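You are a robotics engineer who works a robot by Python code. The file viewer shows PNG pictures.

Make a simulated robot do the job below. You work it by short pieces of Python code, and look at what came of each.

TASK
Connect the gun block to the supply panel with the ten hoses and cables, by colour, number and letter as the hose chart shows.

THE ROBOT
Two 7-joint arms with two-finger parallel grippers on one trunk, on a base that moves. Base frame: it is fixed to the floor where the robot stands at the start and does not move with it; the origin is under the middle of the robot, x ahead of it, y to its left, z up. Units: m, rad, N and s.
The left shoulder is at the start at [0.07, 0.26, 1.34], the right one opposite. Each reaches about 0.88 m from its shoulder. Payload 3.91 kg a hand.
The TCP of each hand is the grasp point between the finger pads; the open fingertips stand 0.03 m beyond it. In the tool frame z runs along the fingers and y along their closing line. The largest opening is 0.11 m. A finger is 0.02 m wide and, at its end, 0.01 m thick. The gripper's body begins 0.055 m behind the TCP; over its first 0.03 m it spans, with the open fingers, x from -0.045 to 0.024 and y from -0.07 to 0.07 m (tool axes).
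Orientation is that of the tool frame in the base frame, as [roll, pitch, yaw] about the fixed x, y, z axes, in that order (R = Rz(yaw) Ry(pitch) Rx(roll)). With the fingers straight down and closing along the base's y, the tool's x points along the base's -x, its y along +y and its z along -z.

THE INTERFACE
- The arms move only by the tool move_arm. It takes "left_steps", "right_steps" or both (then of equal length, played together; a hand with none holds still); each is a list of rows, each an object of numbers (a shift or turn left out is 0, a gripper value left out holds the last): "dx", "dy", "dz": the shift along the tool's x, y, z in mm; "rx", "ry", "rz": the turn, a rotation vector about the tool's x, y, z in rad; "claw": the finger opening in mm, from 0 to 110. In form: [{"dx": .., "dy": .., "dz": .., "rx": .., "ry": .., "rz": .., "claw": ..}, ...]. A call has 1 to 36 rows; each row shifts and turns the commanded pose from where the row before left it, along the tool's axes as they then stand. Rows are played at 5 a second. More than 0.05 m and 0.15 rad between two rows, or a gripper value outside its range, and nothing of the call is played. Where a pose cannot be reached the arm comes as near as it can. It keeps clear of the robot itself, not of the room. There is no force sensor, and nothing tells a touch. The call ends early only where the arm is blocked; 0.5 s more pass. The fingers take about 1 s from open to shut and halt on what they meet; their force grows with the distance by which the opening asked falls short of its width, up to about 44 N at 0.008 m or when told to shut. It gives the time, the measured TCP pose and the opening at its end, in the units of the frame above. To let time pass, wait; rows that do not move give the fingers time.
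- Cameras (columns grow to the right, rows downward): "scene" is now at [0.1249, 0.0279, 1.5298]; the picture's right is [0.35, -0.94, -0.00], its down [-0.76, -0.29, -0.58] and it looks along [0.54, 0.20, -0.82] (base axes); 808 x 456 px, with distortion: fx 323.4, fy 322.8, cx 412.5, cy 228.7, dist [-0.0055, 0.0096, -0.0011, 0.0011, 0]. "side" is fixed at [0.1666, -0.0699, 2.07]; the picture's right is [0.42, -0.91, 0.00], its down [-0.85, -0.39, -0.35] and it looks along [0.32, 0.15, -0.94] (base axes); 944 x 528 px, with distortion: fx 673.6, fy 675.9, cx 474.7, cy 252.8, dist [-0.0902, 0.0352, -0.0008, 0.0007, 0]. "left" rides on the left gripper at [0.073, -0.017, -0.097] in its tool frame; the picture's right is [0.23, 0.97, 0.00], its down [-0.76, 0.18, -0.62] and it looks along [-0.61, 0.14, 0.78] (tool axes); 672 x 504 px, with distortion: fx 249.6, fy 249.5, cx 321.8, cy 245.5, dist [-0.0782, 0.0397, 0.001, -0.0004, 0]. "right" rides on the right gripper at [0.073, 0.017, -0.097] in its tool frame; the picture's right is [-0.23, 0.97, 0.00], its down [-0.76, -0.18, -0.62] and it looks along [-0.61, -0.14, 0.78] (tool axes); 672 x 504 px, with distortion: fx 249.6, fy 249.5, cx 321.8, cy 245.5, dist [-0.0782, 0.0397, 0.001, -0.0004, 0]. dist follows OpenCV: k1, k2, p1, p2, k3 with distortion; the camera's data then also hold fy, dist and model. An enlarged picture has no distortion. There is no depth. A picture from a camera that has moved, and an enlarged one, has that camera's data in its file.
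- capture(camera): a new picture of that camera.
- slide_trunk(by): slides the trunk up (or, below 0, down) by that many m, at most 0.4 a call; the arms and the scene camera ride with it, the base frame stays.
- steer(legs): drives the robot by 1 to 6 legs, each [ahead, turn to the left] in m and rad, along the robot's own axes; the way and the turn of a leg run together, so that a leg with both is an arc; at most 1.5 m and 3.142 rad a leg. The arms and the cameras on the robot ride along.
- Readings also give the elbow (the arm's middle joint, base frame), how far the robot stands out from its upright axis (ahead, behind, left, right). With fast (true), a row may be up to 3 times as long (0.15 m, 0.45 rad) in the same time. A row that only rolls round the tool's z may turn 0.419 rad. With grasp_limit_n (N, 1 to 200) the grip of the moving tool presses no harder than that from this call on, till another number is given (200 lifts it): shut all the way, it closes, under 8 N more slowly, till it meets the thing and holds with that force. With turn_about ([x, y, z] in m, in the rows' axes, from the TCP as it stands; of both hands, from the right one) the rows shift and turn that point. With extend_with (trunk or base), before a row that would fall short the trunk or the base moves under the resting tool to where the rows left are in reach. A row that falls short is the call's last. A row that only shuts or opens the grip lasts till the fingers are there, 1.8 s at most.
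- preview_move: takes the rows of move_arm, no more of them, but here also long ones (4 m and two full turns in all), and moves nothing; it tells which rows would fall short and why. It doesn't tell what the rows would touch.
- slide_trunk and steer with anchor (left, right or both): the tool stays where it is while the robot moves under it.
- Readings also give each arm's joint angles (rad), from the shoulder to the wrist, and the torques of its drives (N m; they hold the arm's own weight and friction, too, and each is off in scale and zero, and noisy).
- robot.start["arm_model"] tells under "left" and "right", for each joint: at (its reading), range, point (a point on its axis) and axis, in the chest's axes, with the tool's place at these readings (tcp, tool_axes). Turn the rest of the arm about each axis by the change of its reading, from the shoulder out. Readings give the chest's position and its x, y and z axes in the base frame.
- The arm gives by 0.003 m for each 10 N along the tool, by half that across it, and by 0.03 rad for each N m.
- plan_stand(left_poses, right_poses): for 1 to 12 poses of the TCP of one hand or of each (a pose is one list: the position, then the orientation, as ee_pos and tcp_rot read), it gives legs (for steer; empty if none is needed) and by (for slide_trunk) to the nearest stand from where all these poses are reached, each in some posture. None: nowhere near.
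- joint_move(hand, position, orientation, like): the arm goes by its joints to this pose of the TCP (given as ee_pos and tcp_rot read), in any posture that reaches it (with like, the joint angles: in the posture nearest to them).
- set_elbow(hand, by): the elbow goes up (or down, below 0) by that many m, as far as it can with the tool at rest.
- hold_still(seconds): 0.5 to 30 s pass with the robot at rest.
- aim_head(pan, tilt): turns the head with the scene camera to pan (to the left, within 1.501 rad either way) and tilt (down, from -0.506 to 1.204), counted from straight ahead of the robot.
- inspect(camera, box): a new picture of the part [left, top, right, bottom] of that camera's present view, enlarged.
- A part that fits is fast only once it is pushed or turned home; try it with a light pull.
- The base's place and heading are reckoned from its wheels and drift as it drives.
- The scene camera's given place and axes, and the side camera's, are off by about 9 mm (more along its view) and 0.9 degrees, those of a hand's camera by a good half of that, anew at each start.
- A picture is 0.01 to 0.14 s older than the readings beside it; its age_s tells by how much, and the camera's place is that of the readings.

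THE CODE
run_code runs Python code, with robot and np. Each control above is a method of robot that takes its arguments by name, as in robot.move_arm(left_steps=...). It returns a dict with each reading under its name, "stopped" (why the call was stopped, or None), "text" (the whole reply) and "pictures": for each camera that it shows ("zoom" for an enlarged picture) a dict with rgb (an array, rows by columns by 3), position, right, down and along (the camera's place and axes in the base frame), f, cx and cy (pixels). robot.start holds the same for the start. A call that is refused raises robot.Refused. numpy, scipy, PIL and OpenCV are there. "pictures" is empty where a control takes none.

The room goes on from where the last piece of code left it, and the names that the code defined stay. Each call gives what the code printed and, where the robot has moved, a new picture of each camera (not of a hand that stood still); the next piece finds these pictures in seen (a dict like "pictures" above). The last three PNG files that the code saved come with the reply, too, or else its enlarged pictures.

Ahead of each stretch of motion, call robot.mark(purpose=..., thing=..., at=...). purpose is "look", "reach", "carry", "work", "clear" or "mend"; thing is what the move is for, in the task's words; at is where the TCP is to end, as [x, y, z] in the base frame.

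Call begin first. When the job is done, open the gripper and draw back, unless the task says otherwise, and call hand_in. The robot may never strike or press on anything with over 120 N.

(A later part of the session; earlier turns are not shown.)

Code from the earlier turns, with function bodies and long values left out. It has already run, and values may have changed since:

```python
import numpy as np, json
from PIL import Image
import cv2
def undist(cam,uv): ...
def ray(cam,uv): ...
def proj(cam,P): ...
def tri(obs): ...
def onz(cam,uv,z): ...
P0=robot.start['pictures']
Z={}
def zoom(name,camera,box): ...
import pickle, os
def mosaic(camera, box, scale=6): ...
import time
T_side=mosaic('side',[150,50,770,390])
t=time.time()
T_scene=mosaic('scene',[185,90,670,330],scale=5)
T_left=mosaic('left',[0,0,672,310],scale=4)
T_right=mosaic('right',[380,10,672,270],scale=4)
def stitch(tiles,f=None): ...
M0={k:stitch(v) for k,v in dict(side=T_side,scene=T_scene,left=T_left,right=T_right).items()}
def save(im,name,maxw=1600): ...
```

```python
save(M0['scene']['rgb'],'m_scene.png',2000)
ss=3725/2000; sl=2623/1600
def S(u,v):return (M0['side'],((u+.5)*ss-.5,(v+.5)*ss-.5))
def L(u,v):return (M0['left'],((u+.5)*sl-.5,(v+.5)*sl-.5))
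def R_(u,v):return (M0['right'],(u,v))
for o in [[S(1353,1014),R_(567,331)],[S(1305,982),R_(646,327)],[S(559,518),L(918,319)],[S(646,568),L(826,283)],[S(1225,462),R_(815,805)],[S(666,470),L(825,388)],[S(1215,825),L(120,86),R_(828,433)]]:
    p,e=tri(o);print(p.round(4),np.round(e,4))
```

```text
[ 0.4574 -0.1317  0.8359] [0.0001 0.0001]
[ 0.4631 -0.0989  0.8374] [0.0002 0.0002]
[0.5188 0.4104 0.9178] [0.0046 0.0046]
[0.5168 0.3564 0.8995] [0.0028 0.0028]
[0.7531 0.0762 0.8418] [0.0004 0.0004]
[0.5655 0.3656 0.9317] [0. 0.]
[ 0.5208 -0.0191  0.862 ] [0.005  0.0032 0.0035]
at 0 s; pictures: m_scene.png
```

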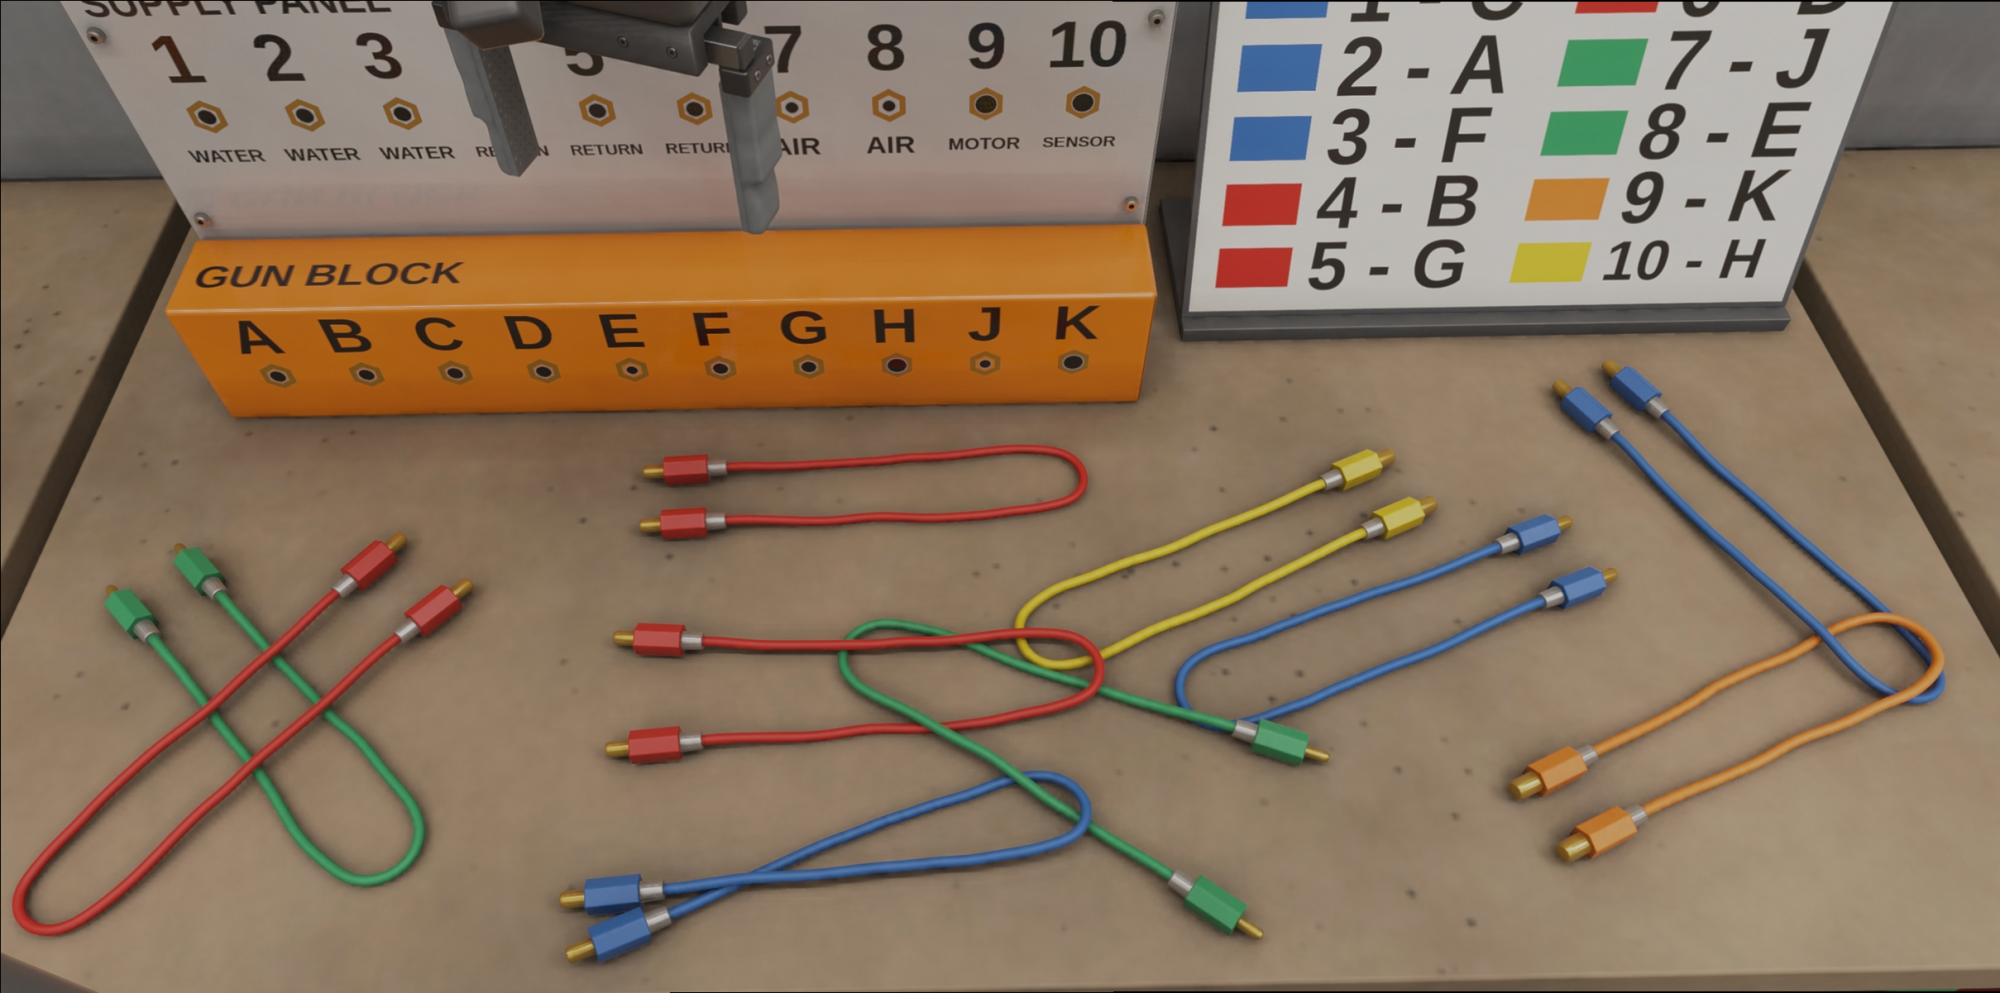

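```python
lib=r'''
import numpy as np, cv2
from scipy.spatial.transform import Rotation as Rot
from scipy.optimize import least_squares
from scipy import ndimage as ndi
LET='ABCDEFGHJK'
def blob(cam,uv,rad,chan='dark'):
    # centroid of the dark blob near uv
    im=cam['rgb'];u,v=uv
    for it in range(3):
        x0,x1=int(max(0,u-rad)),int(min(im.shape[1],u+rad+1));y0,y1=int(max(0,v-rad)),int(min(im.shape[0],v+rad+1))
        g=cv2.GaussianBlur(im[y0:y1,x0:x1].astype(np.float32).mean(2),(0,0),max(.8,rad/14))
        lo=g.min();hi=np.percentile(g,70);th=(lo+hi)/2
        lab,n=ndi.label(g<th)
        if n==0:return None
        best=None
        for i in range(1,n+1):
            m=lab==i
            cy,cx=ndi.center_of_mass(m);d=np.hypot(cx+x0-u,cy+y0-v)
            if m.sum()>=6 and (best is None or d<best[0]):best=(d,cx+x0,cy+y0)
        if best is None:return None
        u,v=best[1:]
    return (u,v)
def camR(c):
    R=np.array([c['right'],c['down'],c['along']],float).T
    U,_,Vt=np.linalg.svd(R);return U@Vt
'''
exec(lib)
sc=2418/2000
def C(u,v):return ('scene',((u+.5)*sc-.5,(v+.5)*sc-.5))
def S(u,v):return ('side',((u+.5)*ss-.5,(v+.5)*ss-.5))
def L(u,v):return ('left',((u+.5)*sl-.5,(v+.5)*sl-.5))
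def R_(u,v):return ('right',(u,v))
F={'k1':[S(1353,1014),C(1471,922),R_(567,331)],'k2':[S(1305,982),C(1411,893),R_(646,327)],'k3':[S(559,518),C(586,510),L(918,319)],
'k4':[S(646,568),C(668,556),L(826,283)],'k5':[S(1225,462),C(1213,428),R_(815,805)],'k6':[S(1365,913),C(1453,816),R_(571,466)],
'k7':[S(1323,862),C(1389,766),R_(638,489)],'k8':[S(1180,746),C(1229,664),R_(863,499)],'k9':[S(103,424),C(156,442),L(1330,346)],
'k10':[S(138,411),C(188,429),L(1283,361)],'k11':[S(91,688),C(104,709)],'k12':[S(1188,622),C(1210,559),R_(908,612)],
's_A':[S(245,336),C(278,376),L(1232,436)],'s_B':[S(337,342),C(367,374),L(1142,447)],'s_C':[S(429,348),C(455,373),L(1055,458)],
's_D':[C(543,371),L(969,468)],'s_E':[S(613,359),C(632,370),L(885,479)],'s_F':[C(720,368),L(804,489)],'s_G':[S(799,371),C(808,367),L(724,498)],
's_H':[S(891,377),C(897,365),L(647,508)],'s_J':[S(984,383),C(985,363),L(571,517)],'s_K':[S(1077,389),C(1073,362),R_(1102,790)],
's_1':[C(207,117),L(1354,666)],'s_2':[C(305,115),L(1242,676)],'s_3':[C(402,113)],'s_5':[C(597,110),L(927,704)],'s_6':[S(683,132),C(694,108)],
's_7':[S(784,138),C(791,107)],'s_8':[S(886,145),C(888,105)],'s_9':[S(988,151),C(986,103)],'s_10':[S(1090,157),C(1083,102)]}
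VIEWS={k+'0':dict(cam=k,p=np.array(M0[k]['position']),R=camR(M0[k]),ep=0) for k in M0}
OBS=[]
patches=[]
for fid,os_ in F.items():
    for cn,uv in os_:
        cam=M0[cn]
        rad={'side':26,'scene':18,'left':24,'right':16}[cn]
        if fid=='s_K' and cn=='right':rad=30
        if fid[0]=='k':rad=int(rad*.7)
        b=blob(cam,uv,rad)
        if b is None or np.hypot(b[0]-uv[0],b[1]-uv[1])>5:print('bad',fid,cn,b,uv);continue
        OBS.append((cn+'0',fid,(b[0]-cam['cx'])/cam['f'],(b[1]-cam['cy'])/cam['f'],(1.2 if fid[0]=='k' else .8)/cam['f']))
lib2=r'''
CAMS=['scene','side','left','right']
def sockpos(g,name):
    # g: ox,oy,yaw,spacing,z_block,z_panel,depth,ushift,ztable
    u=np.array([np.sin(g[2]),-np.cos(g[2]),0]);v=np.array([np.cos(g[2]),np.sin(g[2]),0]);o=np.array([g[0],g[1],0])
    if name in LET: return o+u*g[3]*(LET.index(name)-4.5)+np.array([0,0,g[4]])
    return o+u*(g[3]*(int(name)-5.5)+g[7])+v*g[6]+np.array([0,0,g[5]])
def solveBA(VIEWS,OBS,init=None,verbose=True,vs=(.0005,.001)):
    from scipy.sparse import lil_matrix
    idx={};x0=[];pri=[]
    def add(k,val,sig=None,mean=None):
        val=np.array(val,float)
        if init and k in init: v0=np.array(init[k],float)
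        else: v0=val
        idx[k]=np.arange(len(x0),len(x0)+len(val));x0.extend(v0)
        if sig is not None: pri.append((k,val if mean is None else mean,np.array(sig,float)))
    add('g',[.645,.42,.36,.06,.88,1.02,.06,0,.838],[1,1,1,1,1,1,1,.01,1])
    for c in CAMS:
        s=(.006,.009) if c in('scene','side') else (.003,.005)
        add(('m',c),np.zeros(6),[s[0]]*3+[s[1]]*3)
    used=set(o[0] for o in OBS)
    for k,V in VIEWS.items():
        if k not in used:continue
        if V['cam']!='side': add(('v',k),np.zeros(6),[vs[0]]*3+[vs[1]]*3)
        if V['ep'] and ('e',V['ep']) not in idx: add(('e',V['ep']),np.zeros(3),[.05,.05,.05])
    for o in OBS:
        if o[1][0]=='k' and o[1] not in idx:
            V=VIEWS[o[0]];d=V['R']@np.array([o[2],o[3],1]);p=V['p']+d*(.838-V['p'][2])/d[2];add(o[1],p[:2])
    x0=np.array(x0)
    def vpose(x,k):
        V=VIEWS[k];m=x[idx[('m',V['cam'])]].copy()
        if ('v',k) in idx:m=m+x[idx[('v',k)]]
        p=V['p']+V['R']@m[:3];R=V['R']@Rot.from_rotvec(m[3:]).as_matrix()
        if V['ep']:
            e=x[idx[('e',V['ep'])]];Re=Rot.from_rotvec([0,0,e[2]]).as_matrix();p=Re@p+np.array([e[0],e[1],0]);R=Re@R
        return p,R
    def res(x):
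        g=x[idx['g']];vp={k:vpose(x,k) for k in used};r=[];sp={}
        for k,fid,a,b,s in OBS:
            if fid[0]=='s':
                if fid not in sp:sp[fid]=sockpos(g,fid[2:])
                P=sp[fid]
            else: P=np.array([*x[idx[fid]],g[8]])
            p,R=vp[k];q=(P-p)@R
            r+=[(q[0]/q[2]-a)/s,(q[1]/q[2]-b)/s]
        r=np.array(r);r=np.sign(r)*np.sqrt(2*4*(np.sqrt(1+r*r/4)-1))
        return np.concatenate([r]+[(x[idx[k]]-m)/s for k,m,s in pri])
    n=2*len(OBS)+sum(len(s) for _,_,s in pri);Sp=lil_matrix((n,len(x0)),dtype=int)
    for i,(k,fid,a,b,s) in enumerate(OBS):
        V=VIEWS[k];cols=list(idx['g'])+list(idx[('m',V['cam'])])
        for kk in (('v',k),('e',V['ep']),fid):
            if kk in idx:cols+=list(idx[kk])
        Sp[2*i,cols]=1;Sp[2*i+1,cols]=1
    j=2*len(OBS)
    for k,m,s in pri:
        for c in idx[k]:Sp[j,c]=1;j+=1
    from scipy.optimize._numdiff import approx_derivative,group_columns
    Sp=Sp.tocsc();grp=group_columns(Sp)
    jac=lambda x:approx_derivative(res,x,method='2-point',abs_step=1e-7,sparsity=(Sp,grp)).toarray()
    sol=least_squares(res,x0,jac=jac,x_scale='jac',max_nfev=60)
    x=sol.x;cov=np.linalg.pinv(sol.jac.T@sol.jac,rcond=1e-15);sd=np.sqrt(np.abs(np.diag(cov)))
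    out={k:x[i] for k,i in idx.items()};out['sd']={k:sd[i] for k,i in idx.items()};out['r']=sol.fun[:2*len(OBS)].reshape(-1,2)
    out['pose']={k:vpose(x,k) for k in used}
    if verbose:
        np.set_printoptions(suppress=True,linewidth=160)
        print('rms',np.sqrt((out['r']**2).mean()).round(2),'g',out['g'].round(4),out['sd']['g'].round(4))
        for k in idx:
            if k[0] in('m','e'):print(k,(out[k]*1e3).round(1),(out['sd'][k]*1e3).round(1))
    return out
'''
exec(lib2)
BA=solveBA(VIEWS,OBS)
for o,r in zip(OBS,BA['r']):
    if np.abs(r).max()>2:print(o[:2],r.round(1))
```

```text
bad k3 scene (np.float64(704.6756756756756), np.float64(629.1351351351351)) (708.5785000000001, 616.6945000000001)
bad k7 scene (np.float64(1689.8297872340424), np.float64(930.4893617021277)) (1679.4055, 926.1985000000001)
bad k8 scene (np.float64(1481.1041666666667), np.float64(812.5416666666666)) (1485.9655, 802.8805000000001)
bad k9 side (np.float64(201.5304347826087), np.float64(767.2695652173913)) (192.26875, 790.13125)
bad k9 scene (np.float64(172.3842105263158), np.float64(519.7894736842105)) (188.70850000000002, 534.4825000000001)
bad k10 scene (np.float64(231.5103448275862), np.float64(514.8413793103448)) (227.3965, 518.7655000000001)
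bad k10 left (np.float64(2072.935185185185), np.float64(609.5864197530864)) (2103.6378125, 592.1340625)
bad k11 side (np.float64(158.92142857142858), np.float64(1267.3785714285714)) (169.91875000000002, 1281.83125)
bad k11 scene (np.float64(135.140625), np.float64(841.1875)) (125.8405, 857.2855000000001)
bad k12 side (np.float64(2195.9888475836433), np.float64(1117.89219330855)) (2213.08125, 1158.90625)
bad k12 scene (np.float64(1447.6338028169014), np.float64(656.3591549295775)) (1462.9945, 675.9355)
rms 0.11 g [ 0.6411  0.4074  0.3675  0.0582  0.8897  1.0383  0.0704 -0.      0.8475] [0.0031 0.0031 0.003  0.0003 0.0034 0.0029 0.0006 0.0002 0.0035]
('m', 'scene') [-2.9  2.  -1.4 -0.7  1.8 11.4] [2.6 2.8 2.4 3.3 2.4 2.6]
('m', 'side') [ 4.   3.1  3.  -2.1  4.9 -4.6] [2.7 3.7 3.8 3.3 1.8 2.7]
('m', 'left') [ 1.   1.7 -1.2  0.1  0.9 -2.6] [2.5 2.3 2.5 3.5 2.4 2.5]
('m', 'right') [-0.3 -0.1  1.2 -1.1 -3.2 -0.8] [2.6 2.5 2.5 3.8 3.  3.3]
at 0 s; pictures: none, as the robot has not moved
```

```python
lib3=r'''
def fixcam(cam,name,ep=None,view=None):
    # camera with the fitted mount correction, in the world (epoch 0) frame
    c=dict(cam)
    if view is not None and view in BA['pose']: p,R=BA['pose'][view]
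    else:
        m=BA[('m',name)];R0=camR(cam);p=np.array(cam['position'])+R0@m[:3];R=R0@Rot.from_rotvec(m[3:]).as_matrix()
        ep=EP if ep is None else ep
        if ep and name!='side' and ('e',ep) in BA:
            e=BA[('e',ep)];Re=Rot.from_rotvec([0,0,e[2]]).as_matrix();p=Re@p+np.array([e[0],e[1],0]);R=Re@R
    c.update(position=p,right=R[:,0],down=R[:,1],along=R[:,2]);return c
DIM=dict(L=.028,Rh=.0098,lp=.0135,lf=.011,rf=.0055,rt=.003)
RP=dict(red=.0043,blue=.0043,green=.003,orange=.0062,yellow=.0053)
def plugR(yaw,pitch,roll): return Rot.from_euler('ZYX',[yaw,-pitch,roll]).as_matrix()
_a6=np.arange(6)*np.pi/3+np.pi/2;_a=np.arange(32)*np.pi/16
def plugparts(col,D=None,rp=None):
    D=D or DIM;rp=rp or RP[col];h=D['L']/2
    ring=lambda x,r,a:np.stack([np.full(len(a),x),r*np.cos(a),r*np.sin(a)],1)
    body=np.vstack([ring(-h,D['Rh'],_a6),ring(h,D['Rh'],_a6)])
    rt=min(D['rt'],rp)
    pin=np.vstack([ring(h,rp,_a)]+[ring(h+D['lp']-rt+rt*np.sin(t),rp-rt+rt*np.cos(t),_a) for t in np.linspace(0,np.pi/2,6)])
    fer=np.vstack([ring(-h,D['rf'],_a),ring(-h-D['lf'],D['rf']*.85,_a)])
    return body,pin,fer
def hull(uv):
    i=cv2.convexHull(uv.astype(np.float32),returnPoints=False).ravel();return i
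def inside(poly,pts,margin=0):
    c=poly.astype(np.float32).reshape(-1,1,2)
    return np.array([cv2.pointPolygonTest(c,(float(u),float(v)),True)>-margin for u,v in pts],bool)
def prep(cam):
    if 'lab' not in cam:
        cam['lab']=cv2.GaussianBlur(cv2.cvtColor(cam['rgb'].astype(np.float32)/255,cv2.COLOR_RGB2Lab),(0,0),.9)
    return cam
def samp(im,pts):
    sh=pts.shape[:-1];p=pts.reshape(-1,2)
    return np.stack([ndi.map_coordinates(im[...,k],[p[:,1],p[:,0]],order=1,mode='nearest') for k in range(im.shape[2])],-1).reshape(*sh,-1)
HUE=dict(red=(32,22),blue=(-82,25),green=(150,22),orange=(63,9),yellow=(93,10),brass=(80,13))
def member(lab,col):
    h=np.degrees(np.arctan2(lab[...,2],lab[...,1]));ch=np.hypot(lab[...,1],lab[...,2])
    h0,w=HUE[col];dh=np.abs((h-h0+180)%360-180)
    cmin=dict(red=27,blue=14,green=16,orange=33,yellow=33,brass=28)[col]
    return 1/(1+np.exp(-(ch-cmin)/3))/(1+np.exp(np.clip((dh-w)/2.5,-50,50)))
def plug_edges(cam,c,R,col,search,D=None,rp=None,occ=None,usepin=True):
    parts=plugparts(col,D,rp);uvs=[proj(cam,c+P@R.T) for P in parts];hs=[hull(u) for u in uvs];polys=[u[h] for u,h in zip(uvs,hs)]
    pxmm=cam['f']/np.dot(c-cam['position'],cam['along'])/1000
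    out=[];H,W=cam['rgb'].shape[:2]
    for k in ((0,1) if usepin else (0,)):
        poly=polys[k];h=hs[k];cen=poly.mean(0);n=len(h);S_=[];acc=0;step=.6*pxmm
        for i in range(n):
            a,b=poly[i],poly[(i+1)%n];l=np.linalg.norm(b-a)
            if l<1e-6:continue
            nn=np.array([b[1]-a[1],a[0]-b[0]])/l
            if nn@(a-cen)<0:nn=-nn
            s=acc
            while s<l:
                t=s/l
                if k==1 or (.5*pxmm<s<l-.5*pxmm):S_.append((h[i],h[(i+1)%n],t,a+t*(b-a),nn))
                s+=step
            acc=s-l
        if not S_:continue
        pts=np.array([s[3] for s in S_]);ns=np.array([s[4] for s in S_])
        ok=(pts[:,0]>3)&(pts[:,0]<W-4)&(pts[:,1]>3)&(pts[:,1]<H-4)
        if k==0: ok&=~inside(polys[1],pts,.7*pxmm)&~inside(polys[2],pts,.9*pxmm)
        elif (cam['position']-c)@R[:,0]<(D or DIM)['L']/2 or col in('orange','yellow'): ok&=~inside(polys[0],pts,.7*pxmm)
        if occ:
            for o in occ: ok&=~inside(o,pts,.4*pxmm)
        r=max(3,int(search*pxmm));dl=max(1.5,.25*pxmm);ts=np.arange(-r,r+.25,.5)
        P=pts[:,None]+ts[None,:,None]*ns[:,None]
        li=samp(cam['lab'],P-dl*ns[:,None]);lo=samp(cam['lab'],P+dl*ns[:,None])
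        cc=col if k==0 else 'brass'
        gr=np.linalg.norm((samp(cam['lab'],P-.8*ns[:,None])-samp(cam['lab'],P+.8*ns[:,None]))*np.array([.7,1,1]),axis=-1)
        sc_=gr*(.08+np.clip(member(li,cc)-.8*member(lo,cc),0,1))*np.exp(-.5*(ts/(r*1.0))**2)
        j=sc_.argmax(1)
        for i in np.where(ok)[0]:
            if sc_[i,j[i]]>.35 and 0<j[i]<len(ts)-1:
                out.append((k,S_[i][0],S_[i][1],S_[i][2],P[i,j[i]],ns[i],pxmm))
    return out,polys
def fitplug(cams,col,x0,sig,searches=(3,2,1.2,.7,.5),dims=False,occ=None,usepin=True,mean=None):
    x=np.array(x0,float);mean=x.copy() if mean is None else np.array(mean,float);sig=np.array(sig,float)
    if dims:
        x=np.r_[x,DIM['L'],DIM['Rh'],DIM['lp'],RP[col]];mean=np.r_[mean,x[6:]];sig=np.r_[sig,[.002]*4]
    def un(x):
        D=dict(DIM);rp=None
        if dims:D.update(L=x[6],Rh=x[7],lp=x[8]);rp=x[9]
        return x[:3],plugR(*x[3:6]),D,rp
    for s in searches:
        c,R,D,rp=un(x)
        E=[plug_edges(prep(cam),c,R,col,s,D,rp,occ[i] if occ else None,usepin)[0] for i,cam in enumerate(cams)]
        A=[(np.array([e[0] for e in ee]),np.array([e[1] for e in ee]),np.array([e[2] for e in ee]),np.array([e[3] for e in ee]),np.array([e[4] for e in ee]),np.array([e[5] for e in ee]),ee[0][6]) if ee else None for ee in E]
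        def res(x,raw=False):
            c,R,D,rp=un(x);b,p,_=plugparts(col,D,rp);allp=np.vstack([b,p]);rr=[]
            for cam,a in zip(cams,A):
                if a is None:continue
                k,i0,i1,t,q,n,pm=a
                P=allp[i0+12*k]*(1-t[:,None])+allp[i1+12*k]*t[:,None]
                rr.append(((proj(cam,c+P@R.T)-q)*n).sum(1)/pm)
            r=np.concatenate(rr) if rr else np.zeros(0)
            if raw:return r
            sg=max(.12,s/5);r=r/sg;r=np.sign(r)*np.sqrt(np.log1p(r*r))*.6
            return np.r_[r,(x-mean)/sig]
        sol=least_squares(res,x,x_scale=np.r_[[.001]*3,[.05]*3,[.001]*(len(x)-6)],max_nfev=30);x=sol.x
    r=res(x,True);sd=np.sqrt(np.diag(np.linalg.inv(sol.jac.T@sol.jac)))
    return x,dict(n=len(r),med=float(np.median(np.abs(r))) if len(r) else 9,inl=float((np.abs(r)<.25).mean()) if len(r) else 0,sd=sd,un=un(x))
def drawplug(cam,c,R,col,D=None,rp=None,size=260,half=.032,extra=None):
    parts=plugparts(col,D,rp);uc=proj(cam,c)[0];pm=cam['f']/np.dot(c-cam['position'],cam['along']);s=size/(2*half*pm)
    M=np.array([[s,0,size/2-s*uc[0]],[0,s,size/2-s*uc[1]]]);im=cv2.warpAffine(cam['rgb'],M,(size,size),flags=cv2.INTER_LINEAR)
    for P,cl in zip(parts,[(255,255,255),(255,0,255),(0,255,255)]):
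        uv=proj(cam,c+P@R.T);uv=uv[hull(uv)]@M[:,:2].T+M[:,2]
        cv2.polylines(im,[(uv*16).astype(np.int32)],True,cl,1,cv2.LINE_AA,4)
    for P in extra or []:
        uv=proj(cam,P)@M[:,:2].T+M[:,2];cv2.polylines(im,[(uv*16).astype(np.int32)],True,(255,255,0),1,cv2.LINE_AA,4)
    return im
'''
exec(lib3);EP=0
W0={k:fixcam(M0[k],k,view=k+'0') for k in M0}
zt=BA['g'][8]
# side picture picks: ferrule end and pin tip
pk={'G1a':('green',(136,615),(93,560)),'G1b':('green',(198,573),(155,518)),'R1a':('red',(318,583),(379,524)),'R1b':('red',(380,640),(446,584)),
'R2a':('red',(706,471),(623,469)),'R2b':('red',(702,535),(617,534)),'R3a':('red',(671,671),(588,659)),'R3b':('red',(666,776),(577,777)),
'B1a':('blue',(624,919),(532,921)),'B1b':('blue',(628,942),(538,974)),'G2a':('green',(1176,808),(1257,845)),'G2b':('green',(1090,951),(1158,1010)),
'Ya':('yellow',(1324,544),(1401,517)),'Yb':('yellow',(1352,603),(1430,577)),'B2a':('blue',(1485,633),(1564,610)),'B2b':('blue',(1511,698),(1591,675)),
'B3a':('blue',(1640,508),(1603,441)),'B3b':('blue',(1703,488),(1664,419)),'Oa':('orange',(1509,864),(1425,893)),'Ob':('orange',(1536,928),(1451,958))}
PL={};ims=[]
for k,(col,a,b) in pk.items():
    pa=onz(W0['side'],S(*a)[1],zt+.009);pb=onz(W0['side'],S(*b)[1],zt+.009);d=pb-pa;c=(pa+pb)/2-d/np.linalg.norm(d)*.001
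    cams=[W0['side'],W0['scene']]
    for h in('left','right'):
        if k in {'left':['G1a','G1b','R1a','R1b','R2a','R2b','R3a','G2a','Ya','Yb'],'right':['G2a','G2b','Oa','Ob','Ya','Yb']}[h]:cams.append(W0[h])
    x,inf=fitplug(cams,col,[*c,np.arctan2(d[1],d[0]),0,0],[.005,.005,.004,.2,.2,.2],dims=True)
    PL[k]=dict(col=col,x=x[:6])
    print(k,(x[:2]).round(4),round((x[2]-zt)*1e3,1),np.degrees(x[3:6]).round(1),(x[6:]*1e3).round(1),inf['n'],round(inf['med'],2),round(inf['inl'],2))
    ims.append(drawplug(cams[1],*inf['un'][:2],col,*inf['un'][2:]))
save(np.vstack([np.hstack(ims[i:i+5]) for i in range(0,20,5)]),'fit.png')
```

```text
G1a [0.3732 0.6483] 8.3 [66.6 -0.2 -0.4] [27.9  9.3 14.6  2.9] 446 0.01 0.86
G1b [0.4135 0.6297] 8.4 [65.6 -0.7  0.2] [27.8  9.4 14.7  2.9] 437 0.0 0.89
R1a [0.4527 0.5319] 9.7 [-12.4  -4.    0. ] [27.9  9.4 14.4  4.2] 550 0.0 0.91
R1b [0.4371 0.4757] 9.8 [-18.1  -3.8   0.7] [27.9  9.5 14.4  4.2] 552 0.0 0.9
R2a [0.5896 0.3805] 8.6 [114.7   0.6  -1.7] [28.   9.4 14.1  4.1] 489 0.01 0.84
R2b [0.5493 0.3624] 8.4 [114.8   1.2  -1.2] [28.   9.5 14.1  4.1] 493 0.0 0.88
R3a [0.4651 0.3368] 8.9 [105.6  -1.6   1.4] [27.8  9.5 14.3  4.2] 481 0.0 0.98
R3b [0.4008 0.3071] 8.6 [116.2   0.4   0.9] [27.8  9.4 14.4  4.2] 324 0.0 0.98
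B1a [0.3132 0.287 ] 9.2 [116.4   0.9   5.6] [27.6  9.3 14.4  4.2] 319 0.02 0.91
B1b [0.2945 0.2731] 11.2 [136.7   6.3  -1. ] [28.2  9.4 14.1  4.1] 357 0.0 0.91
G2a [ 0.5221 -0.0254] 8.7 [-90.4  -1.6  -0.1] [27.9  9.4 14.5  2.9] 769 0.02 0.9
G2b [ 0.415  -0.0132] 9.5 [-106.7   -2.1   -1.2] [28.   9.3 14.2  2.9] 579 0.15 0.95
Ya [ 0.7369 -0.0315] 8.1 [-44.8   0.6  -0. ] [27.7  9.4 14.5  5.3] 645 0.05 0.76
Yb [ 0.7061 -0.0631] 8.1 [-44.5   0.2   0.1] [27.5  9.5 14.6  5.3] 626 0.16 0.77
B2a [ 0.7217 -0.145 ] 8.2 [-47.7  -0.9  -0.6] [27.8  9.3 14.8  4.2] 303 0.01 0.88
B2b [ 0.6889 -0.1747] 8.3 [-47.8  -0.6  -0.1] [27.6  9.3 14.8  4.2] 303 0.01 0.92
B3a [ 0.8415 -0.1685] 8.4 [49.   0.4  0.6] [27.5  9.3 14.8  4.1] 313 0.01 0.9
B3b [ 0.8725 -0.1987] 8.4 [48.3  0.3  0.6] [27.5  9.3 14.7  4.1] 315 0.0 0.87
Oa [ 0.556  -0.1733] 8.2 [136.1   0.3  -0.5] [28.   9.4 14.4  5.5] 513 0.0 0.93
Ob [ 0.527  -0.2014] 8.2 [135.7   0.2  -0.2] [28.1  9.5 14.3  5.5] 516 0.0 0.97
at 0 s; pictures: fit.png
```

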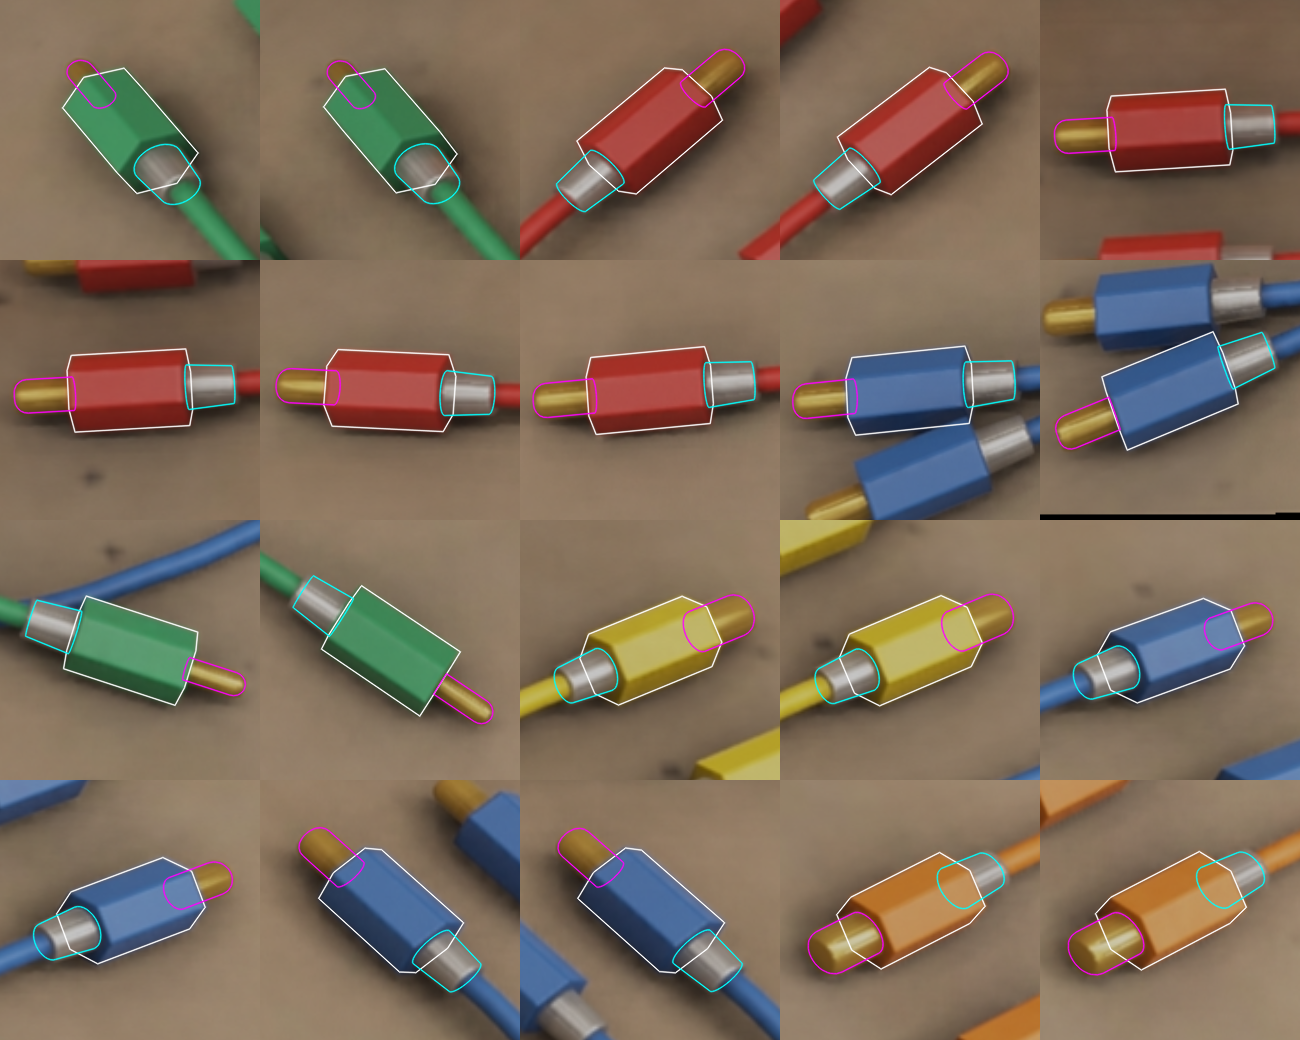

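```python
DIM.update(L=.028,Rh=.00945,lp=.0144);RP.update(red=.0042,blue=.0042,green=.0029,yellow=.0053,orange=.0055)
lib4=r'''
def tf():
    g=BA['g'];return np.array([g[0],g[1],g[8]]),np.array([[np.sin(g[2]),np.cos(g[2]),0],[-np.cos(g[2]),np.sin(g[2]),0],[0,0,1]])
def T2W(p):o,R=tf();return o+np.array(p,float)@R.T
def W2T(p):o,R=tf();return (np.array(p,float)-o)@R
def ortho(cam,ur=(-.55,.8),vr=(-.45,.12),res=1200,z=.004,grid=True):
    us=np.arange(ur[0],ur[1],1/res);vs=np.arange(vr[1],vr[0],-1/res);U,V=np.meshgrid(us,vs)
    uv=proj(cam,T2W(np.stack([U,V,np.full_like(U,z)],-1).reshape(-1,3))).reshape(*U.shape,2).astype(np.float32)
    src=cam['rgb']
    k=cam['f']/1.2/res
    if k>1.5: src=cv2.GaussianBlur(src,(0,0),k*.4)
    im=cv2.remap(src,uv[...,0],uv[...,1],cv2.INTER_CUBIC)
    if grid:
        for u in np.arange(np.ceil(ur[0]*10),ur[1]*10)/10:
            for v in np.arange(np.ceil(vr[0]*10),vr[1]*10)/10:
                cv2.drawMarker(im,(int((u-ur[0])*res),int((vr[1]-v)*res)),(255,255,255),cv2.MARKER_CROSS,7,1)
            cv2.putText(im,'%.1f'%u,(int((u-ur[0])*res)-14,im.shape[0]-4),0,.45,(255,255,255),1,cv2.LINE_AA)
        for v in np.arange(np.ceil(vr[0]*10),vr[1]*10)/10: cv2.putText(im,'%.1f'%v,(2,int((vr[1]-v)*res)+4),0,.45,(255,255,255),1,cv2.LINE_AA)
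    return im
AM=robot.start['arm_model']
ARM={h:dict(at=np.array(AM[h]['at']),rng=np.array(AM[h]['range']),pt=np.array(AM[h]['point']),ax=np.array([a/np.linalg.norm(a) for a in np.array(AM[h]['axis'])]),tcp=np.array(AM[h]['tcp']),R=Rot.from_matrix(np.array(AM[h]['tool_axes']).T).as_matrix()) for h in('left','right')}
def _rod(a,t):
    K=np.array([[0,-a[2],a[1]],[a[2],0,-a[0]],[-a[1],a[0],0]]);return np.eye(3)+np.sin(t)*K+(1-np.cos(t))*K@K
def fk(h,q):
    A=ARM[h];R=np.eye(3);t=np.zeros(3);P=np.zeros((7,3));X=np.zeros((7,3))
    for i in range(7):
        P[i]=R@A['pt'][i]+t;X[i]=R@A['ax'][i]
        Ri=_rod(X[i],q[i]-A['at'][i]);t=Ri@(t-P[i])+P[i];R=Ri@R
    return R@A['tcp']+t,R@A['R'],P,X
def _log(R):
    c=np.clip((np.trace(R)-1)/2,-1,1);a=np.arccos(c);w=np.array([R[2,1]-R[1,2],R[0,2]-R[2,0],R[1,0]-R[0,1]])
    return w*.5 if a<1e-6 else (w*a/(2*np.sin(a)) if a<3.1 else Rot.from_matrix(R).as_rotvec())
def ik(h,p,R,q0,iters=60,center=0.0,margin=.03):
    A=ARM[h];q=np.array(q0,float);lo,hi=A['rng'][:,0]+margin,A['rng'][:,1]-margin;mid=(lo+hi)/2;hw=(hi-lo)/2
    for it in range(iters):
        t,Rt,P,X=fk(h,q);e=np.r_[p-t,.25*_log(R@Rt.T)];en=np.linalg.norm(e)
        if en<1e-4 and (center==0 or it>iters-15):break
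        J=np.vstack([np.cross(X,t-P).T,.25*X.T]);free=np.ones(7,bool)
        g=-center*((q-mid)/hw)**5/hw if it<iters-15 else np.zeros(7)
        for _ in range(3):
            Jf=J*free;Ji=Jf.T@np.linalg.inv(Jf@Jf.T+(1e-5+.02*en*en)*np.eye(6));dq=Ji@e+(np.eye(7)-Ji@Jf)@(g*free)
            bad=((q>=hi-1e-9)&(dq>0))|((q<=lo+1e-9)&(dq<0))
            if not bad.any():break
            free&=~bad
        m=np.abs(dq).max()
        if m>.3:dq*=.3/m
        q=np.clip(q+dq,lo,hi)
    t,Rt,P,X=fk(h,q)
    return q,np.linalg.norm(np.r_[p-t,.25*_log(R@Rt.T)]),P
def gripR(yaw,th):
    a=np.array([np.cos(yaw),np.sin(yaw),0]);up=np.array([0,0,1.])
    z=np.sin(th)*a-np.cos(th)*up;x=np.cos(th)*a+np.sin(th)*up
    return np.stack([x,np.cross(z,x),z],1)
'''
exec(lib4)
im=ortho(W0['side'])
for k,v in PL.items():
    t=W2T(v['x'][:3]);print(k,t.round(3),round(np.degrees(v['x'][3]-BA['g'][2])))
    cv2.putText(im,k,(int((t[0]+.55)*1200)+12,int((.12-t[1])*1200)-12),0,.5,(0,0,0),1,cv2.LINE_AA)
print('base',W2T([0,0,0]))
for h in ARM:
    print(h,fk(h,ARM[h]['at'])[0], fk(h,np.zeros(7))[2].round(3),fk(h,np.zeros(7))[3].round(2))
save(im,'ortho.png',1700)
# some more geometry
def T(o):
    p,e=tri([(W0[c],uv) for c,uv in o]);return W2T(p).round(3),np.round(e,4)
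print('block top right',T([S(1159,346),C(1156,294)]),'block top left',T([S(136,280),C(166,311),L(1374,466)]))
print('panel top right',W2T(tri([(fixcam(Z['d4'],'side'),(889,187)),(fixcam(Z['s3'],'scene'),(784,88))])[0]))
print('chart foot',T([S(1212,345),C(1182,341)]),T([S(1881,388),C(1786,331)]))
print('chart top',W2T(tri([(fixcam(P0['side'],'side'),(544,10)),(fixcam(P0['scene'],'scene'),(483,46))])[0]),W2T(tri([(fixcam(P0['side'],'side'),(801,25)),(fixcam(P0['scene'],'scene'),(662,43))])[0]))
```

```text
G1a [-0.321 -0.163  0.008] 46
G1b [-0.289 -0.133  0.008] 45
R1a [-0.184 -0.131  0.01 ] -33
R1b [-0.137 -0.166  0.01 ] -39
R2a [ 0.007 -0.058  0.009] 94
R2b [ 0.009 -0.102  0.008] 94
R3a [ 0.003 -0.19   0.009] 84
R3b [ 0.007 -0.26   0.009] 95
B1a [-0.005 -0.349  0.009] 95
B1b [ 0.001 -0.372  0.011] 116
G2a [ 0.361 -0.267  0.009] -111
G2b [ 0.311 -0.362  0.01 ] -128
Ya [ 0.444 -0.068  0.008] -66
Yb [ 0.462 -0.108  0.008] -66
B2a [ 0.544 -0.123  0.008] -69
B2b [ 0.56  -0.165  0.008] -69
B3a [ 0.609 -0.02   0.008] 28
B3b [ 0.649 -0.002  0.008] 27
Oa [ 0.511 -0.288  0.008] 115
Ob [ 0.527 -0.325  0.008] 115
base [ 0.14982804 -0.74469938 -0.84754617]
left [ 0.5364  0.3248 -0.1722] [[ 0.07   0.188  0.   ]
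 [ 0.07   0.26   0.   ]
 [ 0.07   0.26  -0.113]
 [ 0.101  0.26  -0.378]
 [ 0.07   0.26  -0.61 ]
 [ 0.07   0.26  -0.688]
 [ 0.07   0.26  -0.743]] [[ 0. -1.  0.]
 [ 1.  0.  0.]
 [-0.  0.  1.]
 [ 0. -1. -0.]
 [ 1.  0.  0.]
 [ 0. -1. -0.]
 [-0. -0.  1.]]
right [ 0.3984 -0.4802 -0.0993] [[ 0.07  -0.188  0.   ]
 [ 0.07  -0.26   0.   ]
 [ 0.07  -0.26  -0.113]
 [ 0.101 -0.26  -0.378]
 [ 0.07  -0.26  -0.61 ]
 [ 0.07  -0.26  -0.688]
 [ 0.07  -0.26  -0.743]] [[ 0. -1.  0.]
 [-1. -0. -0.]
 [ 0. -0. -1.]
 [-0. -1.  0.]
 [-1.  0. -0.]
 [-0. -1.  0.]
 [ 0. -0. -1.]]
block top right (array([0.31 , 0.003, 0.099]), array([0.0002, 0.0002])) block top left (array([-0.308,  0.002,  0.1  ]), array([0.0012, 0.0002, 0.0012]))
panel top right [0.31037826 0.07284346 0.27855956]
chart foot (array([ 0.348,  0.061, -0.001]), array([0.0005, 0.0005])) (array([ 0.782,  0.061, -0.002]), array([0.0001, 0.0001]))
chart top [0.34797485 0.17496419 0.30292301] [0.7987936  0.20106402 0.28673802]
at 0 s; pictures: ortho.png
```

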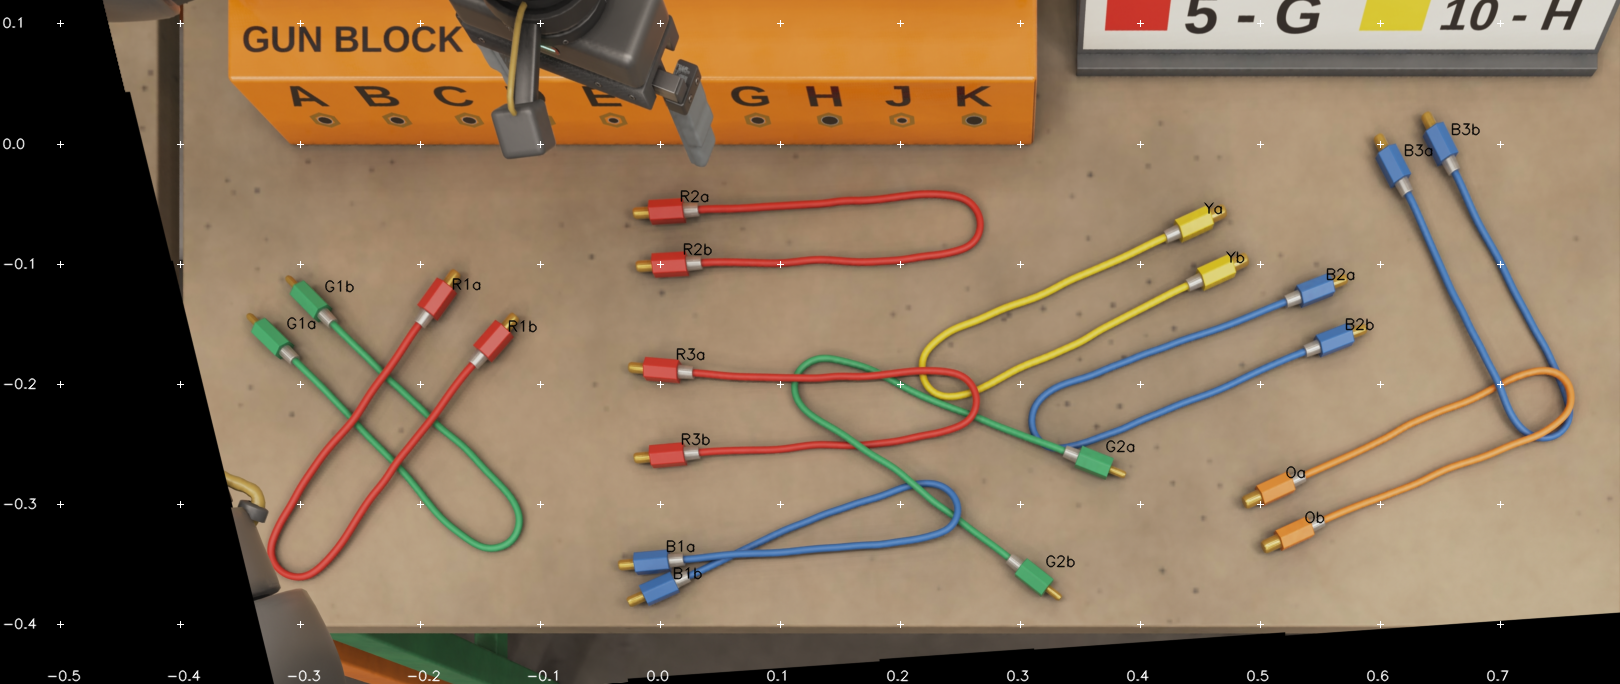

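```python
lib5=r'''
rng_=np.random.default_rng(0)
def chestT(stand):
    # stand: u,v,heading(rel. table normal),dz
    p=T2W([stand[0],stand[1],0]);p[2]=1.3403+stand[3];return p,Rot.from_rotvec([0,0,BA['g'][2]+stand[2]]).as_matrix()
def limmargin(h,q):
    r=ARM[h]['rng'];return np.minimum(q-r[:,0],r[:,1]-q)
def best_ik(h,p,R,stand,n=6,seeds=None):
    pc,Rc=chestT(stand);pl=(p-pc)@Rc;Rl=Rc.T@R;r=ARM[h]['rng'];best=None
    w=pl-Rl[:,2]*.19
    if np.linalg.norm(w-np.array([.07,.26 if h=='left' else -.26,0]))>.692:return None
    for i in range(n):
        q0=seeds[i] if seeds is not None and i<len(seeds) else r[:,0]+(r[:,1]-r[:,0])*(.2+.6*rng_.random(7))
        q,e,P=ik(h,pl,Rl,q0,iters=55,center=.15)
        if e>1e-3:continue
        el=P[3];sgn=1 if h=='left' else -1
        if el[2]+pc[2]<1.0 and el[0]>.25: continue
        if sgn*el[1]<.2 and el[0]<.28: continue
        m=limmargin(h,q).min()
        if best is None or m>best[0]:best=(m,q,el)
    return best
'''
exec(lib5)
def targets(th):
    T_={}
    for k,v in PL.items():
        R=gripR(v['x'][3],th);T_[k]=(v['x'][:3]-R[:,2]*.02,R)
    for s in ['A','C','E','G','K','1','3','5','7','10']:
        R=gripR(BA['g'][2],th);T_[s]=(sockpos(BA['g'],s)-tf()[1][:,1]*.016-R[:,2]*.02,R)
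    return T_
t=time.time()
for stand in [(.15,-.745,0,-.1),(.15,-.70,0,-.1)]:
    print(stand)
    T_=targets(np.radians(42))
    for h in('left','right'):
        print(h,' '.join('%s:%s'%(k,'--' if b is None else '%.2f'%b[0]) for k,b in ((k,best_ik(h,*T_[k],stand,n=5)) for k in T_)))
print(time.time()-t)
```

```text
(0.15, -0.745, 0, -0.1)
left G1a:0.47 G1b:0.47 R1a:0.80 R1b:0.71 R2a:-- R2b:0.11 R3a:-- R3b:0.03 B1a:0.07 B1b:0.13 G2a:0.22 G2b:0.36 Ya:-- Yb:-- B2a:-- B2b:-- B3a:-- B3b:-- Oa:-- Ob:-- A:0.75 C:0.68 E:0.70 G:0.56 K:0.08 1:0.46 3:0.55 5:0.46 7:0.42 10:--
right G1a:-- G1b:-- R1a:-- R1b:-- R2a:-- R2b:0.16 R3a:-- R3b:0.50 B1a:0.49 B1b:0.39 G2a:0.03 G2b:0.15 Ya:0.22 Yb:0.12 B2a:0.14 B2b:0.15 B3a:0.82 B3b:0.50 Oa:0.03 Ob:0.03 A:-- C:-- E:-- G:0.24 K:0.62 1:-- 3:-- 5:-- 7:0.09 10:0.14
(0.15, -0.7, 0, -0.1)
left G1a:-- G1b:0.41 R1a:0.69 R1b:0.57 R2a:0.06 R2b:0.11 R3a:0.04 R3b:0.04 B1a:0.05 B1b:0.14 G2a:0.28 G2b:0.38 Ya:-- Yb:-- B2a:-- B2b:-- B3a:-- B3b:-- Oa:-- Ob:-- A:0.45 C:0.76 E:0.43 G:0.55 K:0.17 1:0.62 3:0.47 5:0.39 7:0.37 10:0.04
right G1a:-- G1b:-- R1a:-- R1b:-- R2a:0.16 R2b:0.32 R3a:0.50 R3b:0.53 B1a:0.51 B1b:0.48 G2a:0.07 G2b:0.22 Ya:0.11 Yb:0.13 B2a:0.14 B2b:0.07 B3a:0.85 B3b:0.94 Oa:0.03 Ob:0.03 A:-- C:-- E:-- G:0.29 K:0.54 1:-- 3:-- 5:-- 7:-- 10:0.35
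16.517439603805542
at 0 s; pictures: none, as the robot has not moved
```

```python
def poseof(r,h):return np.array(r[h+'_ee_pos']),Rot.from_euler('xyz',r[h+'_tcp_rot']).as_matrix()
pL,RL=poseof(robot.start,'left')
def planeview(cam,o,ex,ey,xr,yr,res,step=.005):
    xs=np.arange(xr[0],xr[1],1/res);ys=np.arange(yr[0],yr[1],1/res);X,Y=np.meshgrid(xs,ys)
    uv=proj(cam,(o+X[...,None]*ex+Y[...,None]*ey).reshape(-1,3)).reshape(*X.shape,2).astype(np.float32)
    im=cv2.remap(cam['rgb'],uv[...,0],uv[...,1],cv2.INTER_CUBIC)
    if step:
      for x in np.arange(np.ceil(xr[0]/step),xr[1]/step)*step:
        for y in np.arange(np.ceil(yr[0]/step),yr[1]/step)*step:
            cv2.drawMarker(im,(int(round((x-xr[0])*res)),int(round((y-yr[0])*res))),(255,0,0) if abs(x)<1e-6 or abs(y)<1e-6 else (255,255,0),cv2.MARKER_CROSS,5,1)
    return im
ims=[planeview(W0['left'],pL+RL[:,1]*s*.055,RL[:,0],RL[:,2],(-.025,.025),(-.02,.045),8000) for s in(-1,1)]
sc3=fixcam(Z['p3'],'scene',view='scene0')
ims.append(planeview(sc3,pL+RL[:,1]*.055,RL[:,0],RL[:,2],(-.025,.025),(-.02,.045),8000))
save(np.hstack(ims),'fing.png')
zoom('g1','side',[260,60,400,190])
sd=fixcam(Z['g1'],'side',view='side0')
save(np.hstack([planeview(c,pL+RL[:,0]*.024,-RL[:,1],RL[:,2],(-.1,.1),(-.16,.04),3500,.01) for c in (sc3,sd)]),'body.png')
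save(Z['g1']['rgb'],'g1.png')
```

```text
at 0 s; pictures: fing.png, body.png, g1.png
```

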